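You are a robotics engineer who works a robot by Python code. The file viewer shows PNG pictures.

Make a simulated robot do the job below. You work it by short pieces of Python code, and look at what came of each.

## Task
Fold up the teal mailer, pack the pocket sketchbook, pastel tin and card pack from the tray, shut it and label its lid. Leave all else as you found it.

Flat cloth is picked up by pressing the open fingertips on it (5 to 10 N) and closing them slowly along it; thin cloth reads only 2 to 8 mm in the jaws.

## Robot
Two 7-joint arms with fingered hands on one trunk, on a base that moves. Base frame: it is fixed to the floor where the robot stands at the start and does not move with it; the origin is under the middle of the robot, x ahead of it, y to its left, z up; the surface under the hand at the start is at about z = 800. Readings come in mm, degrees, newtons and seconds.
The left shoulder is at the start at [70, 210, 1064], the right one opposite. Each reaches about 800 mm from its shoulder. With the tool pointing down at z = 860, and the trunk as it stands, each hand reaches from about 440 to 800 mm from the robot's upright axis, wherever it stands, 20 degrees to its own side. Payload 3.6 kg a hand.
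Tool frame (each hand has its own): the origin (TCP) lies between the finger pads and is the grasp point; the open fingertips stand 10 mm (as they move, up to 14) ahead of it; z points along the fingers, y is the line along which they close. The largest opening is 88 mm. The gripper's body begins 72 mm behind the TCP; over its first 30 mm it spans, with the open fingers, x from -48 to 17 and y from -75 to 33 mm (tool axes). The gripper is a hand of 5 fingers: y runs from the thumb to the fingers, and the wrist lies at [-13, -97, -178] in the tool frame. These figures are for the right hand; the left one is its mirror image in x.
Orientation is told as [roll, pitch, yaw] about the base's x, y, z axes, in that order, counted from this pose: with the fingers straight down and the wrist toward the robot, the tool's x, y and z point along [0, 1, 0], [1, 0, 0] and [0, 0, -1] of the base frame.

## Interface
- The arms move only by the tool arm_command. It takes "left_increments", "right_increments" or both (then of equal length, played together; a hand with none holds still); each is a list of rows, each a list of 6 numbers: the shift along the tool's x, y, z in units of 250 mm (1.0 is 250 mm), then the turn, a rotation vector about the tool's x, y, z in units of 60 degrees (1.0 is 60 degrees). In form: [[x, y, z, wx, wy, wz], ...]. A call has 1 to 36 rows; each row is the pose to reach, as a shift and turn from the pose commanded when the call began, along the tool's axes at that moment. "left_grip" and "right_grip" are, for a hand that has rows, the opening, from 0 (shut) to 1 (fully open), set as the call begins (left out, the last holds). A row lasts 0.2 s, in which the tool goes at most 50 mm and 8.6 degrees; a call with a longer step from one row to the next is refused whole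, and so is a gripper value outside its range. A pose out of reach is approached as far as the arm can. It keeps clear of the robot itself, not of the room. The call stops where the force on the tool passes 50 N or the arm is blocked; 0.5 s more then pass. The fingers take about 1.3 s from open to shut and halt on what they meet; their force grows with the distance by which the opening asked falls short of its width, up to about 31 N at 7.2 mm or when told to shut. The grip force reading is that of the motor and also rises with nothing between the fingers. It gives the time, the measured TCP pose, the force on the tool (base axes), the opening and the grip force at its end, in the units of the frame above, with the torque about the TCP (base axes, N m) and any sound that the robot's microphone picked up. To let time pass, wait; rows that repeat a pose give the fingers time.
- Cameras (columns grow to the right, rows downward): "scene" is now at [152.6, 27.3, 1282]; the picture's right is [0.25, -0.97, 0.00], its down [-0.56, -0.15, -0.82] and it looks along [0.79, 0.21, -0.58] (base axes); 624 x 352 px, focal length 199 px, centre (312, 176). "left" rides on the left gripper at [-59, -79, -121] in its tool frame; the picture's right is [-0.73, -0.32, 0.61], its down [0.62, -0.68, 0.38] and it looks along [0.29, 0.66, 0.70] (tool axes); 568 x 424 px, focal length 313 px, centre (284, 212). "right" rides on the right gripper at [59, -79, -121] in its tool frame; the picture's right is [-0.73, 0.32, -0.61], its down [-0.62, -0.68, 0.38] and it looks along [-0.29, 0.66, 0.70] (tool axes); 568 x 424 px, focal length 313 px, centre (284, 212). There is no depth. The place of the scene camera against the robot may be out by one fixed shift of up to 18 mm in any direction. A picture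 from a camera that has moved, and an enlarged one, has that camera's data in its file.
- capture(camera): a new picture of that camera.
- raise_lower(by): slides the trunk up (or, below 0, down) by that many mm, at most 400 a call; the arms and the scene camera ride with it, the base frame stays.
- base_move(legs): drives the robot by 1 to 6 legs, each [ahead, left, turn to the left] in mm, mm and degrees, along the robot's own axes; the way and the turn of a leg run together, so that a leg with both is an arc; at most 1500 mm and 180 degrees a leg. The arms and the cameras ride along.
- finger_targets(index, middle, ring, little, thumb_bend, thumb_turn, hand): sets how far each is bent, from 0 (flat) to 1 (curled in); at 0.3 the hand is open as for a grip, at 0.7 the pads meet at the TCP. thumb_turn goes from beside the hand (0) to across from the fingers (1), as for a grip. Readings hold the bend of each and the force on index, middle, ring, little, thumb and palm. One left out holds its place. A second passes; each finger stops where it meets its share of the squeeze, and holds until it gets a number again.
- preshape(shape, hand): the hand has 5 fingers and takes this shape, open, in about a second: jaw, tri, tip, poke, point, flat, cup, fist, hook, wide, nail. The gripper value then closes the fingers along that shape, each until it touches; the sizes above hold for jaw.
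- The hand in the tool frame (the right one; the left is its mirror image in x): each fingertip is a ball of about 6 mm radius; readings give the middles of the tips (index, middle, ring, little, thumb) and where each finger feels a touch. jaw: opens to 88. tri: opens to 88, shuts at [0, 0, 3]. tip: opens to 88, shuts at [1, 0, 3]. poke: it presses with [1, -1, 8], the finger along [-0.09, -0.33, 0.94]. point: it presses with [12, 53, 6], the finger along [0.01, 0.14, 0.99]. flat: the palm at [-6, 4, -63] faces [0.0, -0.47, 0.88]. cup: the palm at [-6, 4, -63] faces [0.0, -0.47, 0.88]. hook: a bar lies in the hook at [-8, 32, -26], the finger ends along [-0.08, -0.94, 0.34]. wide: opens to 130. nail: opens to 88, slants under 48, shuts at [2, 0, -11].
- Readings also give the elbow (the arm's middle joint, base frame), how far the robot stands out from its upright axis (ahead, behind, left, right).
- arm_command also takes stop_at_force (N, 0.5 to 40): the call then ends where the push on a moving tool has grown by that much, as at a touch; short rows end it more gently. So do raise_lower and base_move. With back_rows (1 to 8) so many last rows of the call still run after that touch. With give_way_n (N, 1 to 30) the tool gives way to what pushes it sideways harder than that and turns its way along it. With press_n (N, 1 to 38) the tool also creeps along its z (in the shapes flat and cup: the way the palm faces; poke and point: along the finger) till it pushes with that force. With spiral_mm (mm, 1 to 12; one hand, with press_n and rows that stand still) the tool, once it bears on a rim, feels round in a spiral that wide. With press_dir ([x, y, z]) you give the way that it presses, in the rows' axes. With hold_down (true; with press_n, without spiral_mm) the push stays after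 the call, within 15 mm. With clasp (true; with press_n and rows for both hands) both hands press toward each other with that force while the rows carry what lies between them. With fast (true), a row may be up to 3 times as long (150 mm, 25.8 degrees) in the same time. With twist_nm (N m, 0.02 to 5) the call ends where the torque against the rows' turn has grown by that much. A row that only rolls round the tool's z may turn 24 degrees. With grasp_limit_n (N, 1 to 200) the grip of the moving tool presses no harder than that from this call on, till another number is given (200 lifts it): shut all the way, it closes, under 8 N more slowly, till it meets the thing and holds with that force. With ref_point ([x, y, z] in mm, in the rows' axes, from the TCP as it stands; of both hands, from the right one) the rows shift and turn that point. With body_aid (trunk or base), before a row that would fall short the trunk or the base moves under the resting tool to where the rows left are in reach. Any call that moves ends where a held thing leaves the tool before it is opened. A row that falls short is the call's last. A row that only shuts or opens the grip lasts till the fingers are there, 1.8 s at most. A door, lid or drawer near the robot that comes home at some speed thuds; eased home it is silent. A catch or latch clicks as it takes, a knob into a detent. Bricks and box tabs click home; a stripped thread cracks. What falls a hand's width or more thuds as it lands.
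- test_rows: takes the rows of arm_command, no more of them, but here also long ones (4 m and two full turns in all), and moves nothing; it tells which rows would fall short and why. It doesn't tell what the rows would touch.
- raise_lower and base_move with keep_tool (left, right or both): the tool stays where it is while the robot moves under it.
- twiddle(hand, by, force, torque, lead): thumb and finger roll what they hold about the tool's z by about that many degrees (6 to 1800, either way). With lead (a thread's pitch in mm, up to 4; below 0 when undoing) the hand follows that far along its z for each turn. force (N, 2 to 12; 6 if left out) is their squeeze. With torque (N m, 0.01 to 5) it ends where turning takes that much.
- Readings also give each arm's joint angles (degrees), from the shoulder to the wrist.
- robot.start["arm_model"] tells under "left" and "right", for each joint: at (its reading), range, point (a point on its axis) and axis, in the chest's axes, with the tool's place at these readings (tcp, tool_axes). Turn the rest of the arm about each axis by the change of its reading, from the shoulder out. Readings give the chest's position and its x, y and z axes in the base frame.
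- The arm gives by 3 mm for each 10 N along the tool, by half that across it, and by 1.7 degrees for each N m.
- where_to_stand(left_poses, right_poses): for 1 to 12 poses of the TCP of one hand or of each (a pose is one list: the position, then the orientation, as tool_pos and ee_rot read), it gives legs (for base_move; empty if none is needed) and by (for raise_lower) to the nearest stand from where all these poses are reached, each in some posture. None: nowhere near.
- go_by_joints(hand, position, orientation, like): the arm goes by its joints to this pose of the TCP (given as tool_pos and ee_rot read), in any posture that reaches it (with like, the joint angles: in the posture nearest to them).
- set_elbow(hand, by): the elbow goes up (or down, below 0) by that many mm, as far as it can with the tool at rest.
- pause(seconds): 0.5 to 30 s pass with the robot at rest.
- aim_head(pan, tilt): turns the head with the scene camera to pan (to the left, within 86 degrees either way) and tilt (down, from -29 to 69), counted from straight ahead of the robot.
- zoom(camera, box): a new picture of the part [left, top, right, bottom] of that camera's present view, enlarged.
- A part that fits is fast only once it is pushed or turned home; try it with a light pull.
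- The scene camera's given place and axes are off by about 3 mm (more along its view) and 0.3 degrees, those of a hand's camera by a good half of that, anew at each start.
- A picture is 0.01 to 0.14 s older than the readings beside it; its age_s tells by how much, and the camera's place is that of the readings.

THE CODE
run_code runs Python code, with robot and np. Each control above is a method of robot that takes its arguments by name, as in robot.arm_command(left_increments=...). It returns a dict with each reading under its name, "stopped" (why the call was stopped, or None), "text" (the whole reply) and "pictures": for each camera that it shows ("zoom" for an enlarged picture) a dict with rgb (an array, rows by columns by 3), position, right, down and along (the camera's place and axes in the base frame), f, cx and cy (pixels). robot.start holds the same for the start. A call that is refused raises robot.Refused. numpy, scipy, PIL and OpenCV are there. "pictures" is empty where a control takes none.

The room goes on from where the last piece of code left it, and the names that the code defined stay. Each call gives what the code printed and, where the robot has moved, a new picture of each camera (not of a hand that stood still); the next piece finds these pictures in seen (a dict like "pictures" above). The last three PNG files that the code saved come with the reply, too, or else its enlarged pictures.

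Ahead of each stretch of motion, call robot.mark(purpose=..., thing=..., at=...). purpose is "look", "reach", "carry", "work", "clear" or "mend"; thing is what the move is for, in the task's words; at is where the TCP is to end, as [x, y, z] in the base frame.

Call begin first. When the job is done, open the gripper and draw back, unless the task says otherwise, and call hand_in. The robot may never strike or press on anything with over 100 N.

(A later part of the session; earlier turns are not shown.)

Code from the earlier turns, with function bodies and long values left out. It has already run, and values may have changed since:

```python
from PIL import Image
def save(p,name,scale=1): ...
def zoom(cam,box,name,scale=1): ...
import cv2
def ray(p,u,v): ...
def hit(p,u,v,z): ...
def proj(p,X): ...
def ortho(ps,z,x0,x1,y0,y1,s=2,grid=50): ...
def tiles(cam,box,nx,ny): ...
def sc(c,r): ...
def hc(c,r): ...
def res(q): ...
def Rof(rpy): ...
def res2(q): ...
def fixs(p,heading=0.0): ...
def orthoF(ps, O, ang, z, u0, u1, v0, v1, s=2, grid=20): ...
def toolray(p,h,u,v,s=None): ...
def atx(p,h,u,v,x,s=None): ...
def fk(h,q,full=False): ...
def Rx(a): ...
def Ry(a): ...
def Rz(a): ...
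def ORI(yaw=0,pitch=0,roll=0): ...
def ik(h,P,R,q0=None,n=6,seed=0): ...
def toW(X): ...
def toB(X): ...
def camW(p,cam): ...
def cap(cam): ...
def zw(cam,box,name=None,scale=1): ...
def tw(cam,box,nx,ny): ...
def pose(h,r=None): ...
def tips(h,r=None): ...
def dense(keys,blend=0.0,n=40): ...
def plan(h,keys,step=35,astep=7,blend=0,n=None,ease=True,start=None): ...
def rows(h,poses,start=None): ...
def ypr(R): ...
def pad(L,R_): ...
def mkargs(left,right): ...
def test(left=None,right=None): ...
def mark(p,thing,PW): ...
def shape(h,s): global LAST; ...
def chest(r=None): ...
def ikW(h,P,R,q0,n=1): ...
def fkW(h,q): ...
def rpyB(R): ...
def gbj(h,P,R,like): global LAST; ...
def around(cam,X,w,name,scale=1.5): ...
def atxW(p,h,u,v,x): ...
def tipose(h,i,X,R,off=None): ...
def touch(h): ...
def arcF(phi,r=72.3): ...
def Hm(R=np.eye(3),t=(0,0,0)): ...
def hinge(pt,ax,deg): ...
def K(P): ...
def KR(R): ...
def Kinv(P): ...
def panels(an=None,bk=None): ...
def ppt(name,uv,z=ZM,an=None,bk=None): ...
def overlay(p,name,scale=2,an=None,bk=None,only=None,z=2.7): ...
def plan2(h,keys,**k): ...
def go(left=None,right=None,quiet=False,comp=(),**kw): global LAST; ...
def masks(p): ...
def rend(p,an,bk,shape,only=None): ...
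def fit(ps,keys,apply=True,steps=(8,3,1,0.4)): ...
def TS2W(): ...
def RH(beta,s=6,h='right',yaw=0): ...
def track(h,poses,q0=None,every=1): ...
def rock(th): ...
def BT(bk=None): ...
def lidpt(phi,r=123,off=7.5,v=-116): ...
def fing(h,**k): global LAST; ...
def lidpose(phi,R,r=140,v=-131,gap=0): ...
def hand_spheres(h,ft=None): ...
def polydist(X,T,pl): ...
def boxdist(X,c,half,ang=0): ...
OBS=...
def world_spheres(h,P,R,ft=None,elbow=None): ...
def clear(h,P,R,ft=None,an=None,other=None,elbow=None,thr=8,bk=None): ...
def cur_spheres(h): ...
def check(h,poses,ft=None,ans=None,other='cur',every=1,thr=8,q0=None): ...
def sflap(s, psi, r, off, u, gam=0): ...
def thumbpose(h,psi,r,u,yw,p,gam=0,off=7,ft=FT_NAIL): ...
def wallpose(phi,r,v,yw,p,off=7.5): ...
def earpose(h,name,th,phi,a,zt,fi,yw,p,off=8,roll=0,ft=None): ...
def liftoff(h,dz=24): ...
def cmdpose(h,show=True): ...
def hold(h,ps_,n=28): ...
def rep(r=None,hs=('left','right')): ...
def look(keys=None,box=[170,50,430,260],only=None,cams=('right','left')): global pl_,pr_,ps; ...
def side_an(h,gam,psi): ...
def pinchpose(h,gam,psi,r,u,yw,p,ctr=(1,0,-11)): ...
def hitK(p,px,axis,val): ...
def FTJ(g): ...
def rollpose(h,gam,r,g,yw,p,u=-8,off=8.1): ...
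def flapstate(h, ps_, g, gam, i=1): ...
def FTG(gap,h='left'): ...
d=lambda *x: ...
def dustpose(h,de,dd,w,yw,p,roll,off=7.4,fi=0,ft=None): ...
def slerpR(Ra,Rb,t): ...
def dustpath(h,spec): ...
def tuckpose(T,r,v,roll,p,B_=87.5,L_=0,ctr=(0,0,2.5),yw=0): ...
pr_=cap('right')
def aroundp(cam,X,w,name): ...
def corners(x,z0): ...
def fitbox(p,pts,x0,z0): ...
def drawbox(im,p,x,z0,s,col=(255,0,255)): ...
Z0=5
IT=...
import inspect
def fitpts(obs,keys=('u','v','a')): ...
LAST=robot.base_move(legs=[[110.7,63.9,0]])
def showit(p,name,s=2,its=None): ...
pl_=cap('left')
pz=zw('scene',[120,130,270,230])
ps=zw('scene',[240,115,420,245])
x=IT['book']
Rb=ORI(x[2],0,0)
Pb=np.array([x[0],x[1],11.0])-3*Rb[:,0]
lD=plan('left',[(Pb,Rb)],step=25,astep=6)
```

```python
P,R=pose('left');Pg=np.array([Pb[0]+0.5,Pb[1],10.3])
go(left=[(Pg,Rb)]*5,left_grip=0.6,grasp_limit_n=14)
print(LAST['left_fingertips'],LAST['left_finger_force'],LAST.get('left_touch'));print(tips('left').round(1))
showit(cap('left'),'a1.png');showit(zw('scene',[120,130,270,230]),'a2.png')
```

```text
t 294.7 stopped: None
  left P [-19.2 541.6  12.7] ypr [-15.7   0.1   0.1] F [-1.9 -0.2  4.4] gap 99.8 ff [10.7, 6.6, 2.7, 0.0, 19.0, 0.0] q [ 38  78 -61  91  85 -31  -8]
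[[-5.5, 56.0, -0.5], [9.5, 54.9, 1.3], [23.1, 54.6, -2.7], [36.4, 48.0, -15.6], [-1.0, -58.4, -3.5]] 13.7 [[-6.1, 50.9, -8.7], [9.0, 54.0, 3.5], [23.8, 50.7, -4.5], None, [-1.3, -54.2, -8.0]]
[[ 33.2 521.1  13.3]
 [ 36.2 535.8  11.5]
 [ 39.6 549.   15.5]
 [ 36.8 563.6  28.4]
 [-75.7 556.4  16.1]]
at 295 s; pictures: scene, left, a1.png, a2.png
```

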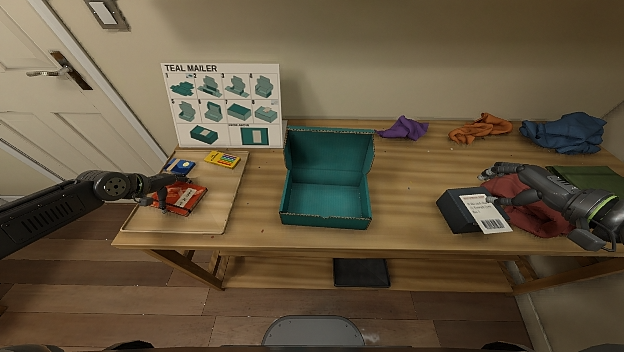

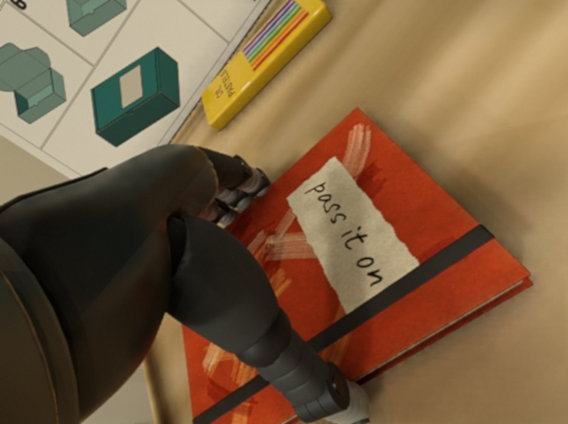

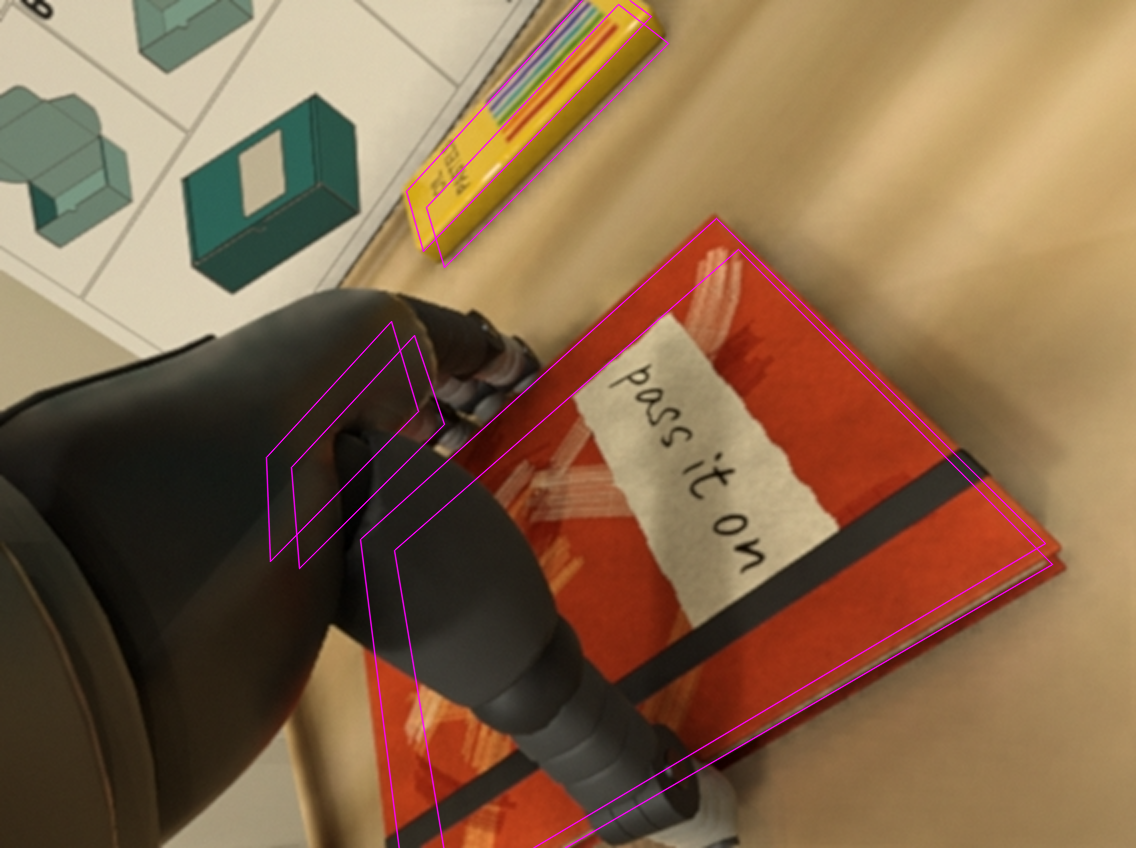

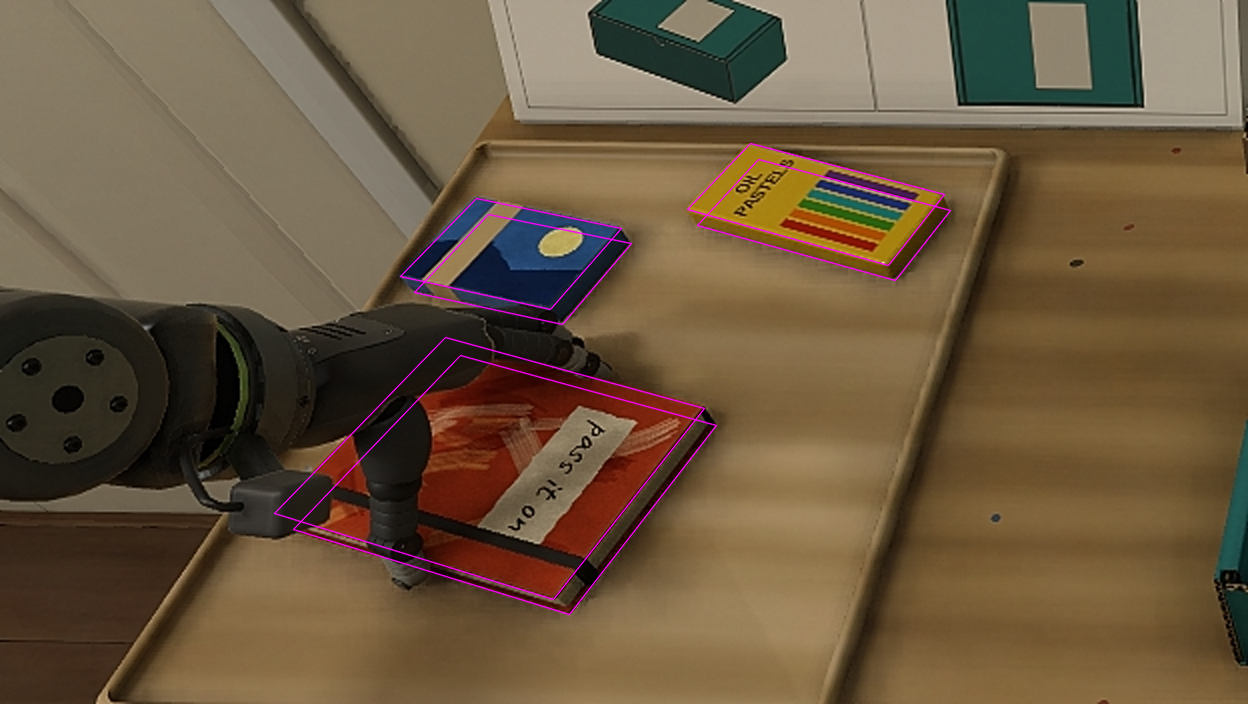

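```python
Rk=KR(ORI(0.3,0,0));P0,R0_=pose('left')
ftb=np.array(LAST['left_fingertips'])
keys=[(P0+[0,0,45],R0_),((-55,430,104),slerpR(R0_,Rk,0.3)),(K((-62,210,106)),Rk),(K((-58,45,106)),Rk),(K((3,-2,100)),Rk)]
lE=plan('left',keys,step=38,astep=6,blend=30)
print(len(lE))
check('left',lE,ft=ftb,other='cur',thr=15)
check('left',[(K((3,-2,z)),Rk) for z in (70,40,10)],ft=ftb,other=None,thr=15,q0=np.array([60,30,-70,100,20,-60,60]))
test(left=lE+[(K((3,-2,z)),Rk) for z in (70,40,10)])
```

```text
16
0 [-19. 542.  33.] q [ 30  78 -48  92  83 -36  -8]  ['tray-tip1 12', 'tray-tip0 14']
1 [-25. 524.  64.] q [ 34  81 -50  99  80 -38   0]  []
2 [-35. 492.  78.] q [ 37  83 -53 107  72 -40  13]  []
3 [-46. 460.  92.] q [ 41  84 -57 115  64 -43  25]  []
4 [-55. 426. 102.] q [ 48  83 -63 122  58 -48  36]  []
5 [-63. 390. 105.] q [ 58  80 -73 127  50 -54  47]  []
6 [-70. 353. 105.] q [ 68  76 -84 131  44 -59  59]  []
7 [-77. 317. 106.] q [ 79  70 -96 135  40 -65  71]  []
8 [-82. 281. 106.] q [  90   62 -109  136   38  -69   83]  []
9 [-85. 244. 106.] q [  98   51 -118  136   38  -70   95]  []
10 [-86. 207. 106.] q [ 104   40 -124  135   41  -70  106]  []
11 [-88. 171. 106.] q [ 108   29 -127  132   44  -69  114]  []
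12 [-88. 134. 106.] q [ 110   19 -127  128   48  -68  120]  []
13 [-72. 101. 104.] q [ 109   13 -125  121   51  -66  119]  []
14 [-45.  77. 101.] q [ 106   10 -123  113   53  -65  113]  []
15 [-32.  66. 100.] q [ 105    9 -121  109   54  -65  111]  []
0 [-32.  66.  70.] q [  96   10 -119  107   48  -69  109]  []
1 [-32.  66.  40.] q [  93    9 -121  104   44  -67  110]  []
2 [-32.  66.  10.] q [  86   10 -119  101   39  -68  109]  ['base-tip1 0', 'base-tip0 2', 'base-tip4 4', 'B-tip0 13', 'B-tip1 14', 'table-tip1 3', 'table-tip0 5', 'table-tip4 7']
TEST every row is in reach
left fingertips at the last pose, as now bent (base frame): [[663.0, 237.0, 808.0], [666.0, 250.0, 806.0], [671.0, 264.0, 810.0], [668.0, 278.0, 823.0], [555.0, 276.0, 810.0]]
at 295 s; pictures: scene
```

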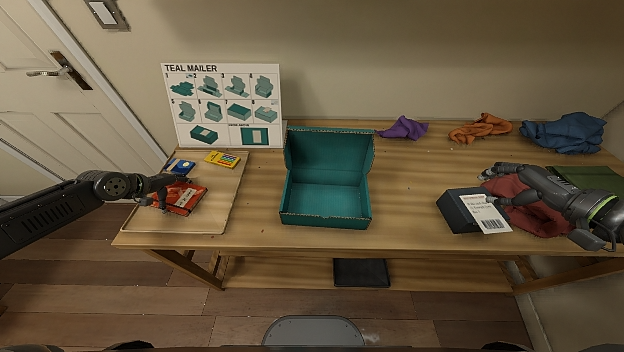

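```python
mark('carry','pocket sketchbook',K((3,-2,10)))
lE2=[(P0+[0,0,7],R0_)]+lE
go(left=lE2)
print(LAST['left_fingertips'],LAST.get('left_touch'))
def held(h,rel,dims):
    P,R=pose(h);c=P+R@np.array(rel[:3]);yaw=ypr(R)[0]+rel[3]
    return (np.array([c[0],c[1],yaw,*dims]),c[2])
relb=(1.6,-1.6,7.2,-0.3)
def view(its,box=[240,115,420,245]):
    global ps,pl_,pr_
    ps=zw('scene',box);pl_=cap('left');pr_=cap('right')
    for p,n in ((ps,'z1.png'),(pl_,'z2.png'),(pr_,'z3.png')):
        overlay(p,n,2)
        im=np.array(Image.open(n))
        for x,z0 in its: drawbox(im,p,x,z0,2,(255,255,0))
        Image.fromarray(im).save(n)
view([held('left',relb,IT['book'][3:])])
```

```text
t 299.3 stopped: None
  left P [-33.4  67.9  97.8] ypr [-3.6 -0.1  0. ] F [-0.  -1.  -1.3] gap 98.0 ff [9.4, 3.9, 1.9, 0.0, 14.7, 0.0] q [ 101   11 -118  110   51  -69  109]
[[-5.0, 55.6, -0.6], [8.7, 54.5, 1.3], [23.1, 54.6, -2.7], [36.4, 48.0, -15.6], [-0.8, -60.3, -2.9]] [[-4.7, 51.4, -5.9], [8.3, 51.4, 1.6], [23.1, 51.5, -5.2], None, [-0.9, -55.8, -7.1]]
at 299 s; pictures: scene, left, z1.png, z2.png, z3.png
```

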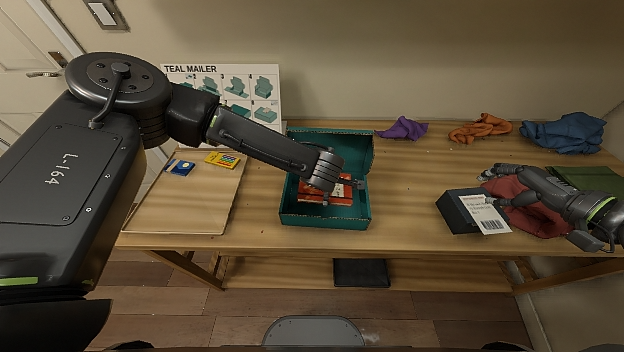

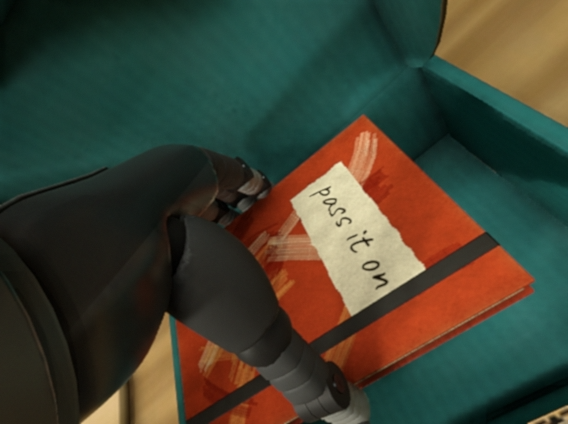

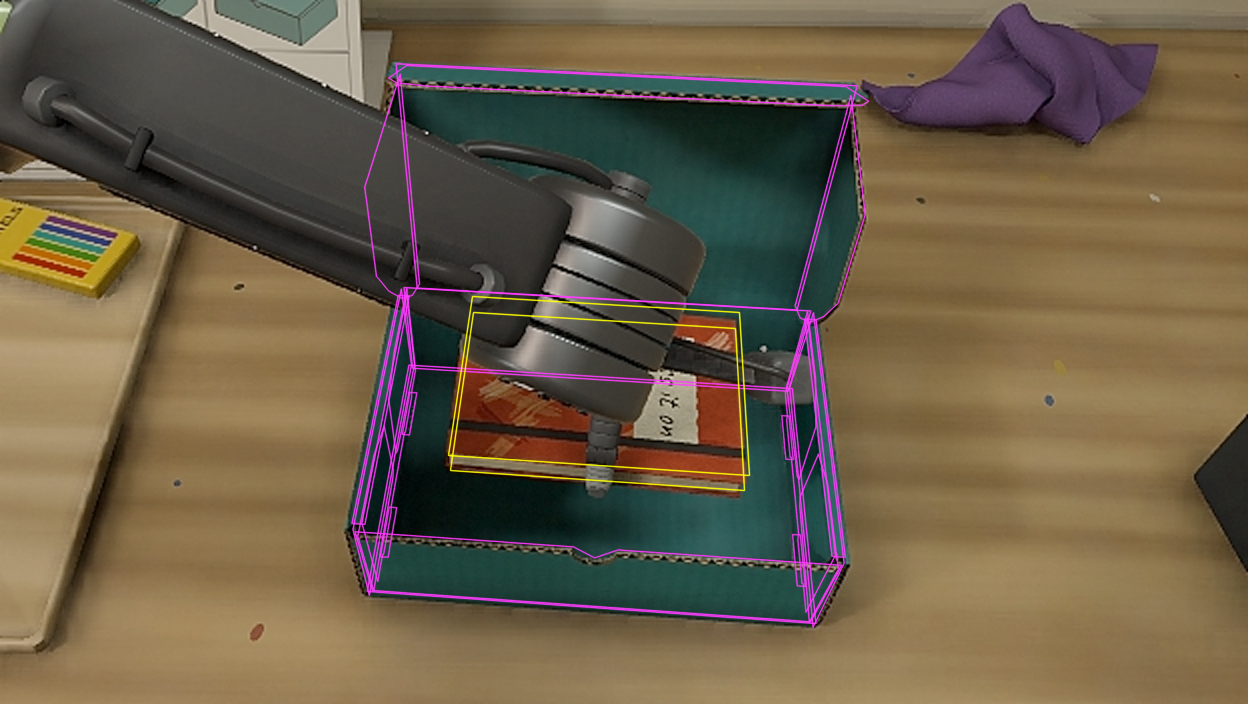

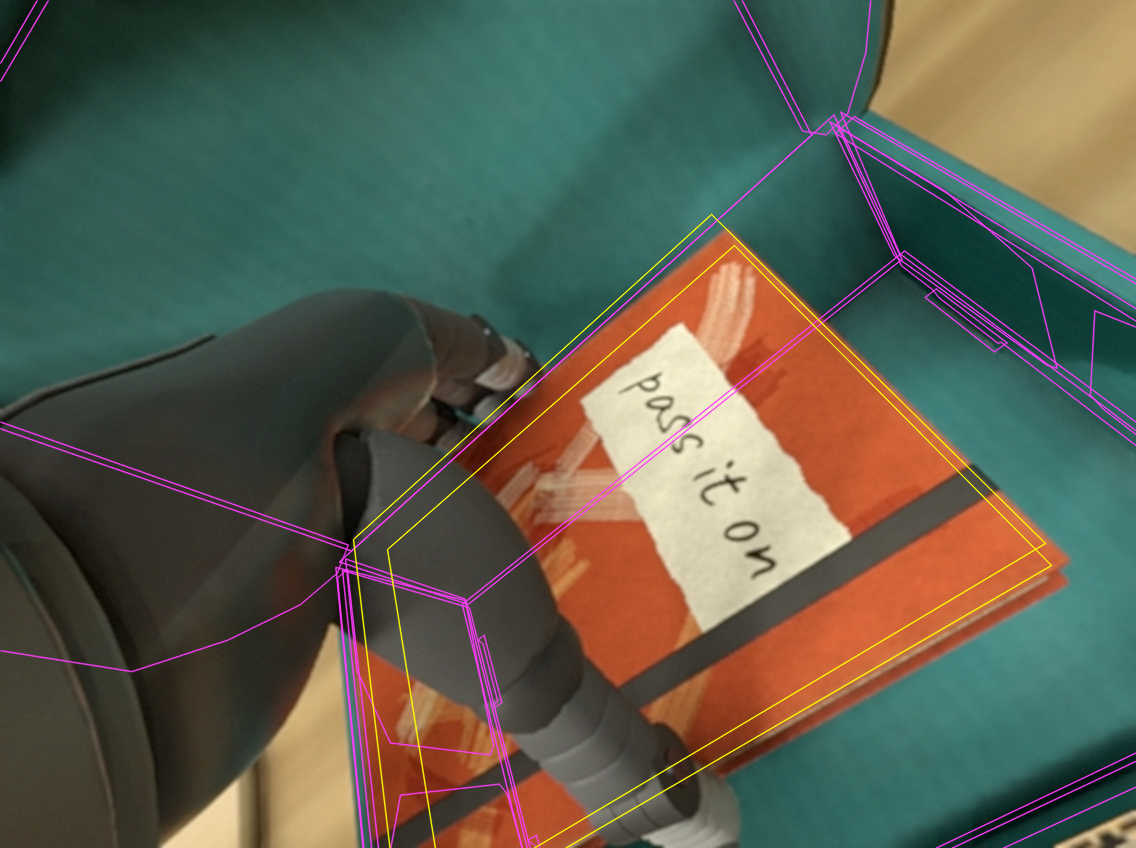

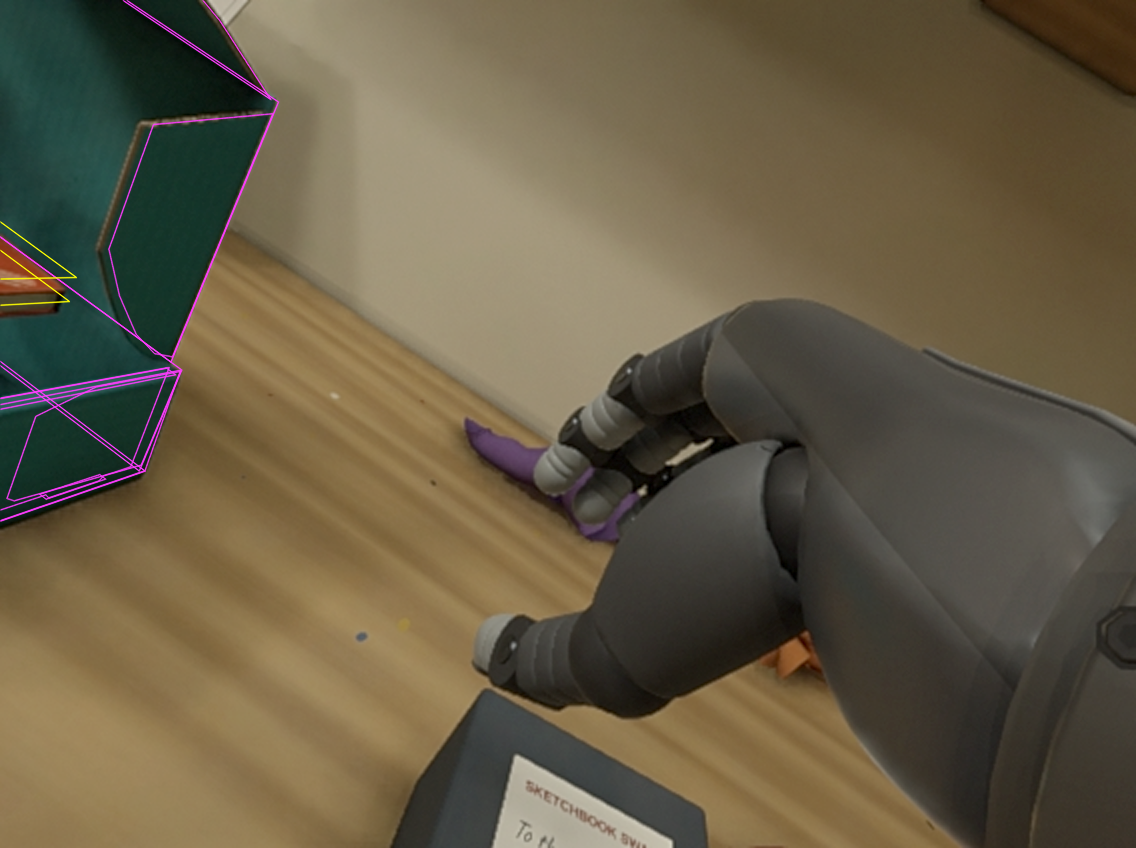

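```python
lF=plan('left',[(K((3,-2,20)),Rk)],step=25)
go(left=lF,quiet=True)
go(left=[(K((3,-2,z)),Rk) for z in (16,12.5,9.5,7)],stop_at_force=3)
print(Kinv(pose('left')[0]).round(1),LAST.get('left_touch'))
view([held('left',relb,IT['book'][3:])])
```

```text
t 302.2 stopped: stopped in row 4 (left hand): the force on the tool changed by as much as was asked; the commanded pose now lies on the row's line, as far along as the tool got
  left P [-31.1  63.7  11.4] ypr [-3.8 -0.1 -0.4] F [ 0.6  0.2 -0.3] gap 97.4 ff [8.3, 4.2, 4.2, 0.0, 15.6, 0.0] q [  88    9 -121  102   40  -67  111]
   > stopped in row 4 (left hand): the force on the tool changed by as much as was asked; the commanded pose now lies on the row's line, as far along as the tool got
[ 4.2 -4.2 11.4] [[-4.4, 50.2, -6.6], [8.9, 50.5, 0.5], [22.7, 49.7, -4.9], None, [-0.9, -54.8, -7.5]]
at 302 s; pictures: scene, left, z1.png, z2.png, z3.png
```

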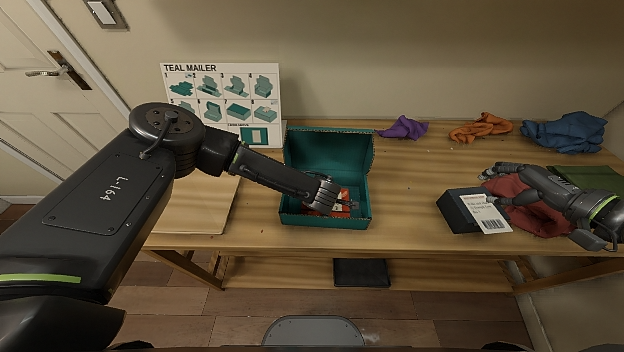

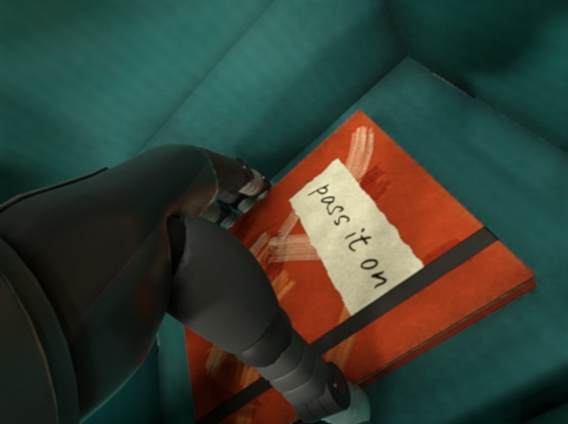

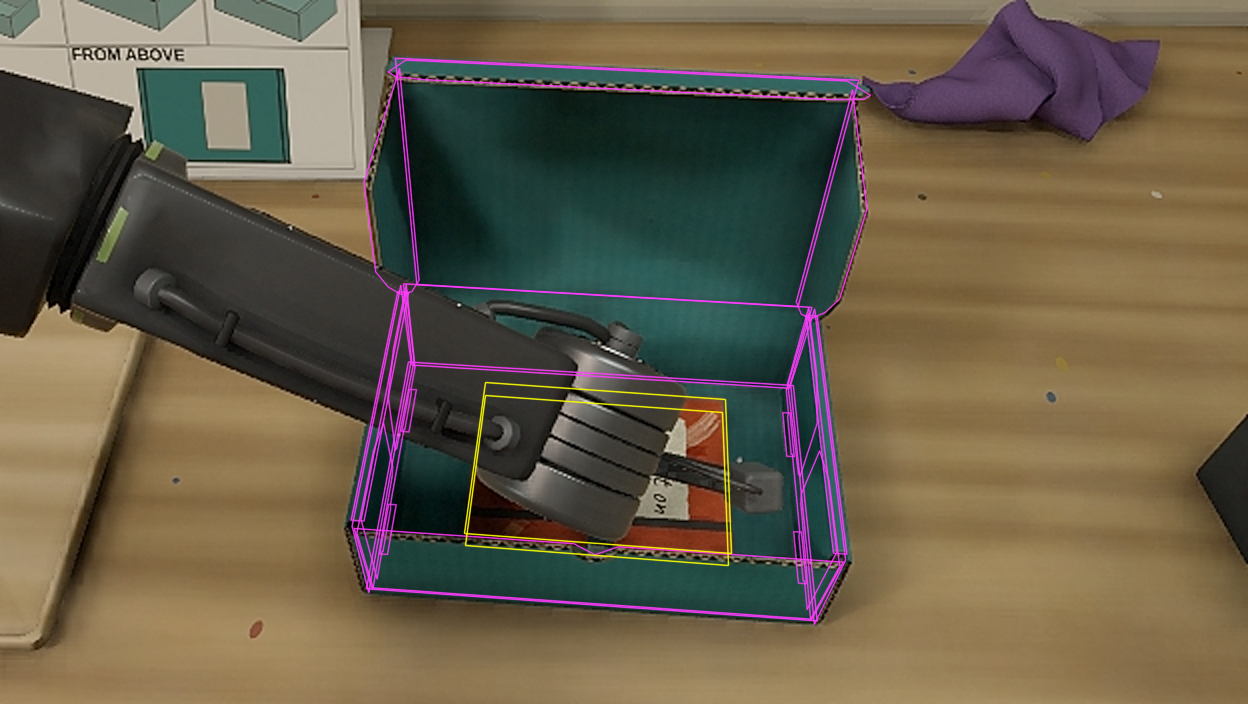

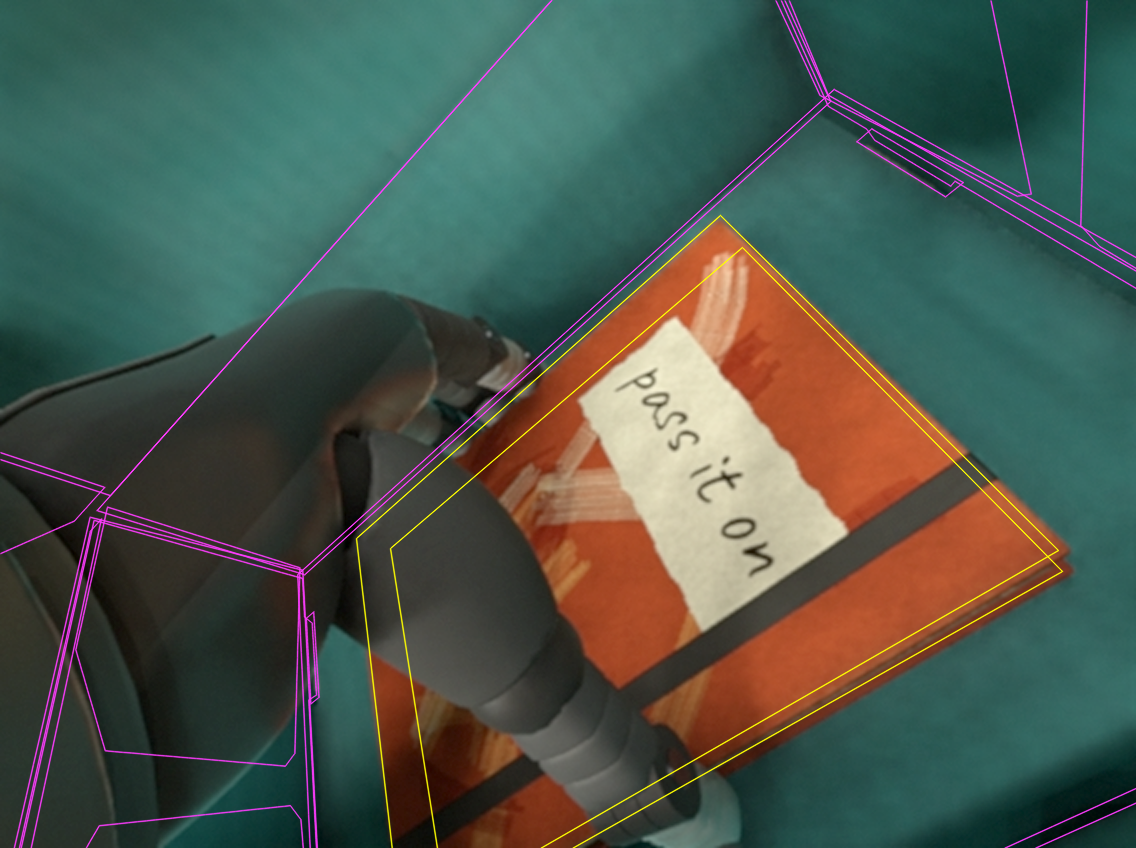

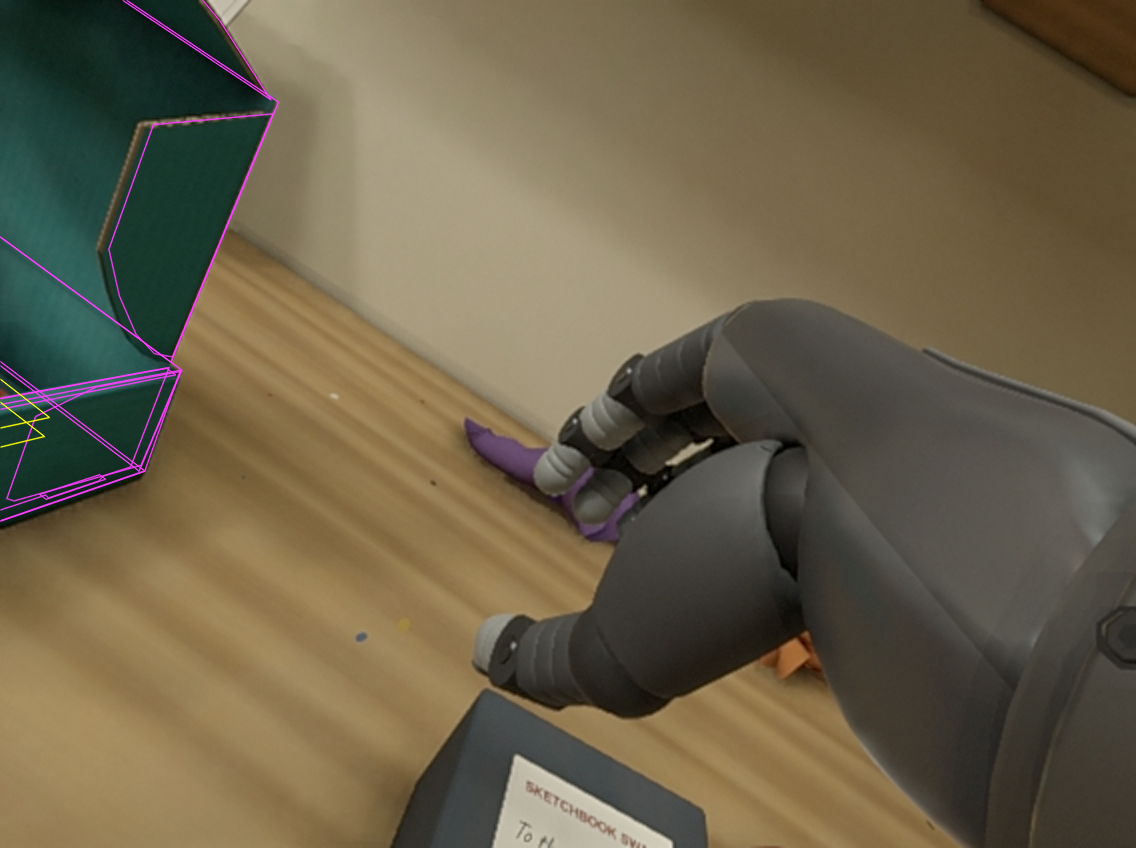

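```python
for nm,px,z in (('rimL',(483,146),15),('rimR',(1000,152),15),('rim mid',(850,149),15),('rim inner foot',(850,160),5),('cardL',(513,122),0),('cardR',(1240,128),0)):
    print(nm,hit(pz,px[0]/2,px[1]/2,z).round(1))
q=zw('scene',[195,138,255,172],'a1.png',2)
f=corners(IT['tin'],5.5);print([f(a,b,0).round(1) for a,b in ((1,1),(1,0),(1,-1),(-1,-1),(-1,1))])
```

```text
rimL [188.9 645.5  15. ]
rimR [188.3 359.1  15. ]
rim mid [189.5 442.3  15. ]
rim inner foot [191.1 446.    5. ]
cardL [224.8 652.3   0. ]
cardR [226.  232.4   0. ]
[array([191.1, 497.7,   5.5]), array([172.1, 439.4,   5.5]), array([153.2, 381.2,   5.5]), array([102.3, 397.7,   5.5]), array([140.2, 514.2,   5.5])]
at 302 s; pictures: a1.png
```

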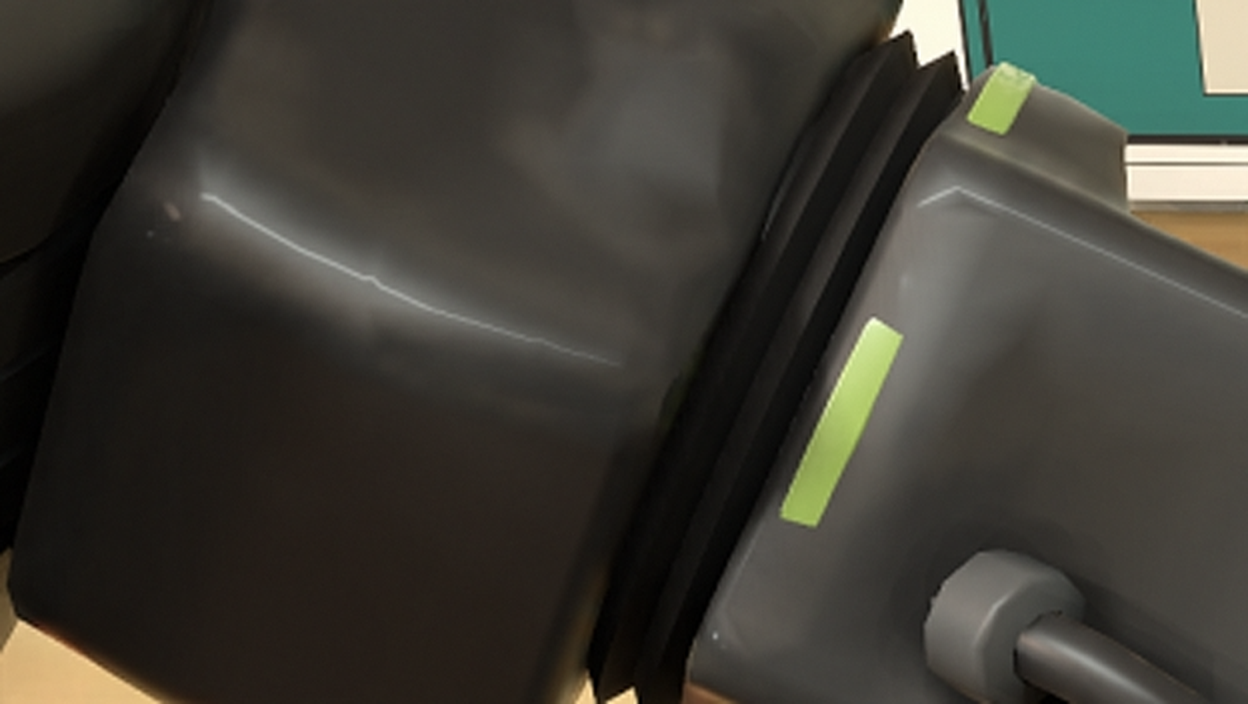

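```python
P0,R0_=pose('left');Pc,_=cmdpose('left')
x=IT['tin'];Rt=ORI(x[2],0,0);Pt=np.array([x[0],x[1],15.5])-10*Rt[:,0]-0.8*Rt[:,1]
l1=[(P0,R0_)]*3+plan('left',[(K((3,-3,92)),Rk),(K((-30,25,108)),Rk)],step=30,blend=20)
l2=plan('left',[(K((-50,120,108)),Rk),(K((-35,230,106)),slerpR(Rk,Rt,0.3)),((90,420,75),Rt),(Pt+[0,0,30],Rt)],step=42,astep=6,blend=35,start=l1[-1])
ftw=np.array([[-5,62,-5],[9,63,-4.5],[22.5,62,-7],[37,58,-23],[0,-64.5,-7.5]])
q=check('left',l1,ft=ftw,other=None,thr=10)
q=check('left',l2,ft=ftw,other=None,thr=15,q0=q)
check('left',[(Pt,Rt)],ft=FTG(62,'left'),other=None,thr=15,q0=q)
test(left=l1+l2+[(Pt,Rt)]);print(len(l1),len(l2))
```

```text
cmd offset left [-0.2  0.1 -0.7]
0 [-31.  64.  11.] q [  86   10 -119  102   39  -68  108]  ['base-tip1 7', 'base-tip0 8', 'base-tip4 10', 'B-tip1 6', 'B-tip0 7', 'B-tip2 7', 'table-tip1 10']
1 [-31.  64.  11.] q [  86   10 -119  102   39  -68  108]  ['base-tip1 7', 'base-tip0 8', 'base-tip4 10', 'B-tip1 6', 'B-tip0 7', 'B-tip2 7', 'table-tip1 10']
2 [-31.  64.  11.] q [  86   10 -119  102   39  -68  108]  ['base-tip1 7', 'base-tip0 8', 'base-tip4 10', 'B-tip1 6', 'B-tip0 7', 'B-tip2 7', 'table-tip1 10']
3 [-31.  64.  25.] q [  89   10 -120  103   41  -68  109]  ['B-tip1 7', 'B-tip0 8', 'B-tip2 8']
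4 [-32.  64.  49.] q [  95    9 -121  106   45  -67  111]  ['B-tip1 9', 'B-tip0 10']
5 [-32.  65.  74.] q [ 100    9 -122  108   50  -66  111]  []
6 [-40.  72.  95.] q [ 105   10 -122  112   52  -66  113]  []
7 [-56.  88. 104.] q [ 108   12 -124  117   52  -66  116]  []
8 [-63.  95. 108.] q [ 109   13 -125  120   52  -66  117]  []
0 [-67. 118. 108.] q [ 109   17 -125  123   50  -66  117]  []
1 [-73. 159. 108.] q [ 108   27 -126  129   46  -68  113]  ['DL-tip3 12', 'DL-f3 14']
2 [-74. 200. 108.] q [ 104   39 -123  132   42  -69  104]  []
3 [-67. 241. 107.] q [  96   51 -115  133   40  -68   90]  []
4 [-58. 282. 106.] q [  86   62 -103  131   41  -65   75]  []
5 [-35. 316. 102.] q [ 77  66 -93 126  44 -60  62]  []
6 [ -4. 343.  95.] q [ 71  66 -86 117  50 -55  50]  []
7 [ 28. 369.  88.] q [ 68  65 -81 107  56 -51  37]  []
8 [ 60. 395.  81.] q [ 66  62 -78  96  64 -47  23]  []
9 [ 93. 418.  72.] q [ 65  58 -75  84  72 -46  10]  []
10 [127. 433.  54.] q [ 64  51 -72  69  77 -45  -2]  []
11 [143. 438.  46.] q [ 63  47 -70  62  79 -45  -8]  ['card-tip3 5', 'card-tip2 5', 'card-tip1 9']
0 [143. 438.  16.] q [ 59  44 -66  58  78 -43 -11]  ['table-tip0 6', 'table-tip1 7', 'table-tip4 7', 'tray-tip0 -8', 'tray-tip1 -7', 'tray-tip4 -7']
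TEST every row is in reach
left fingertips at the last pose, as now bent (base frame): [[917.0, 543.0, 816.0], [923.0, 555.0, 815.0], [931.0, 567.0, 818.0], [933.0, 581.0, 832.0], [821.0, 608.0, 819.0]]
9 12
at 302 s; pictures: scene
```

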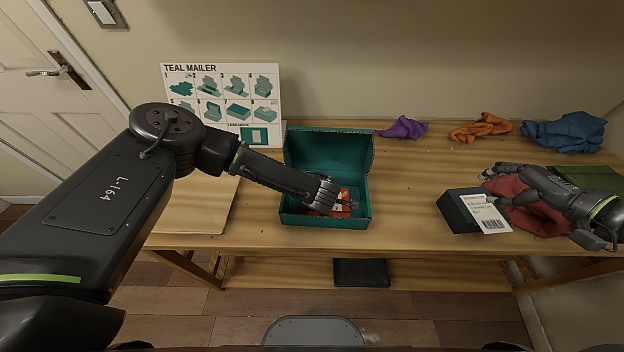

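```python
mark('clear','pocket sketchbook',l1[-1][0])
go(left=l1,left_grip=0.88);print(LAST['left_fingertips'])
mark('reach','pastel tin',Pt)
go(left=l2,left_grip=0.475);print(LAST['left_fingertips'])
showit(cap('left'),'a1.png');showit(zw('scene',[170,125,270,190]),'a2.png')
ps=zw('scene',[240,115,420,245]);overlay(ps,'a3.png',2)
```

```text
t 305.3 stopped: None
  left P [-64.9  95.4 109.2] ypr [-3.  -0.2  0.1] F [-0.3 -0.3  0. ] gap 114.7 ff [0.0, 0.0, 0.1, 0.0, 0.0, 0.1] q [ 105   16 -120  120   51  -71  114]
[[-3.9, 63.0, -6.8], [9.2, 63.1, -5.0], [22.8, 63.8, -8.0], [36.2, 57.8, -24.0], [-0.5, -63.2, -6.9]]
t 309.0 stopped: None
  left P [146.1 434.   44.8] ypr [-17.9   0.1   0.3] F [ 0.3  0.6 -0.3] gap 61.3 ff [0.1, 0.0, 0.1, 0.0, 0.0, 0.0] q [  86   46 -113   63  104  -29   -6]
[[-6.2, 37.2, 3.7], [8.5, 36.5, 2.9], [23.4, 36.0, -0.6], [35.9, 38.5, -11.7], [0.0, -37.8, 1.9]]
at 309 s; pictures: scene, left, a1.png, a2.png, a3.png
```

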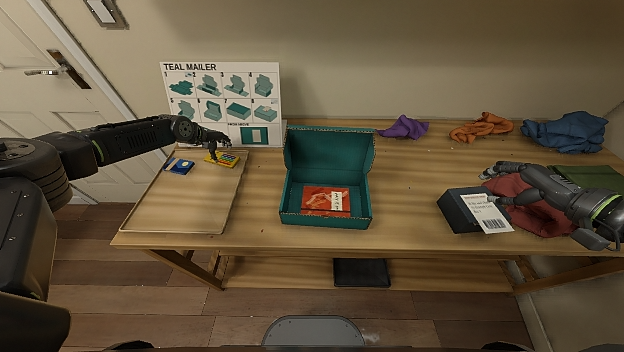

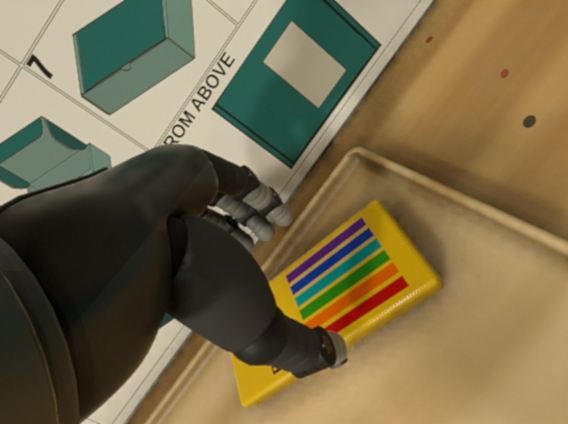

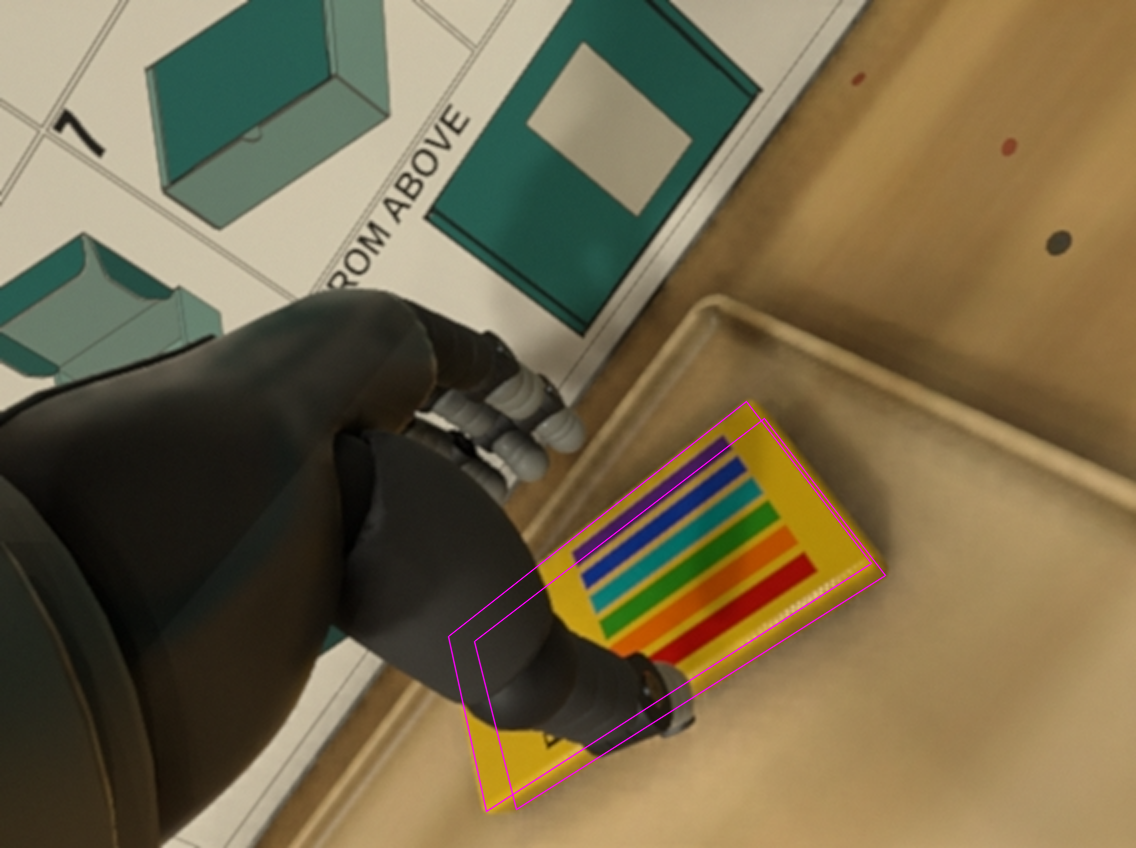

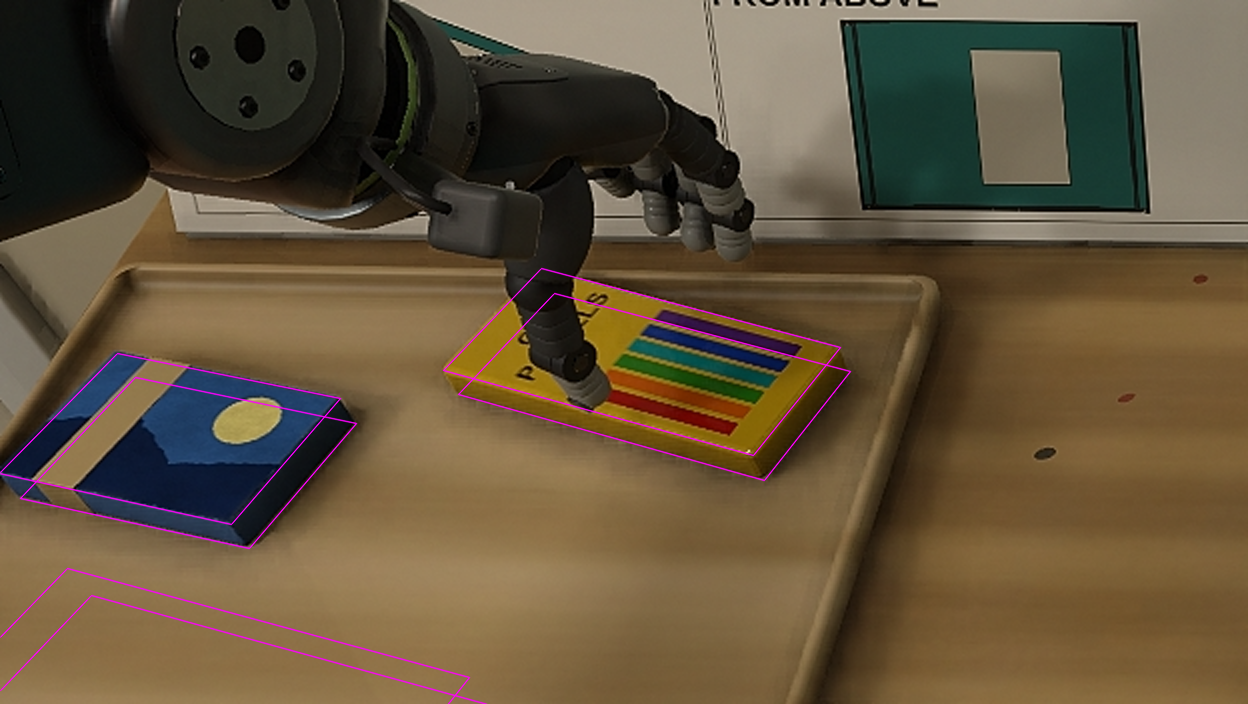

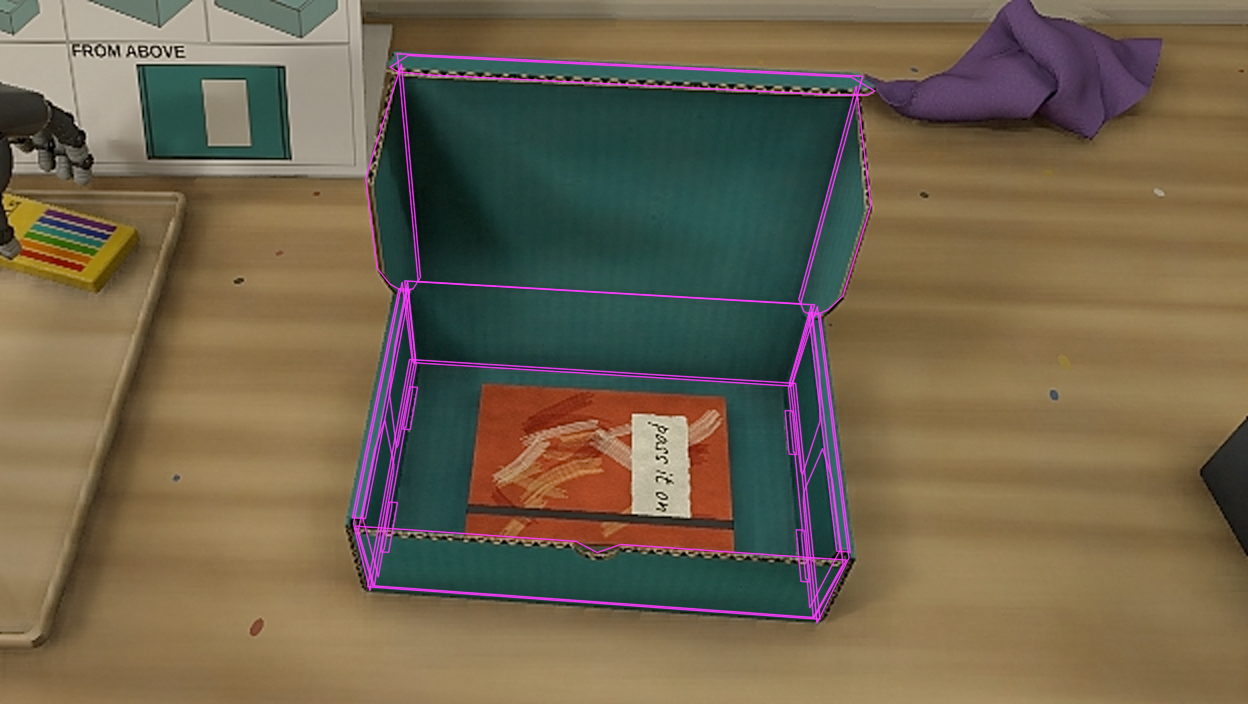

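```python
qa=zw('left',[190,0,410,164],'a1.png',2)
qb=zw('scene',[232,124,268,146],'a2.png',2)
qc=zw('scene',[160,60,290,150],'a3.png',2)
print(cmdpose('left'))
```

```text
cmd offset left [-1.5  3.5 -0.9]
(array([144.58759178, 437.5506758 ,  43.93696775]), array([[ 0.30734371,  0.95159295,  0.00327013],
       [ 0.95158417, -0.30735615,  0.00444608],
       [ 0.00523596,  0.00174533, -0.99998477]]))
at 309 s; pictures: scene, a1.png, a2.png, a3.png
```

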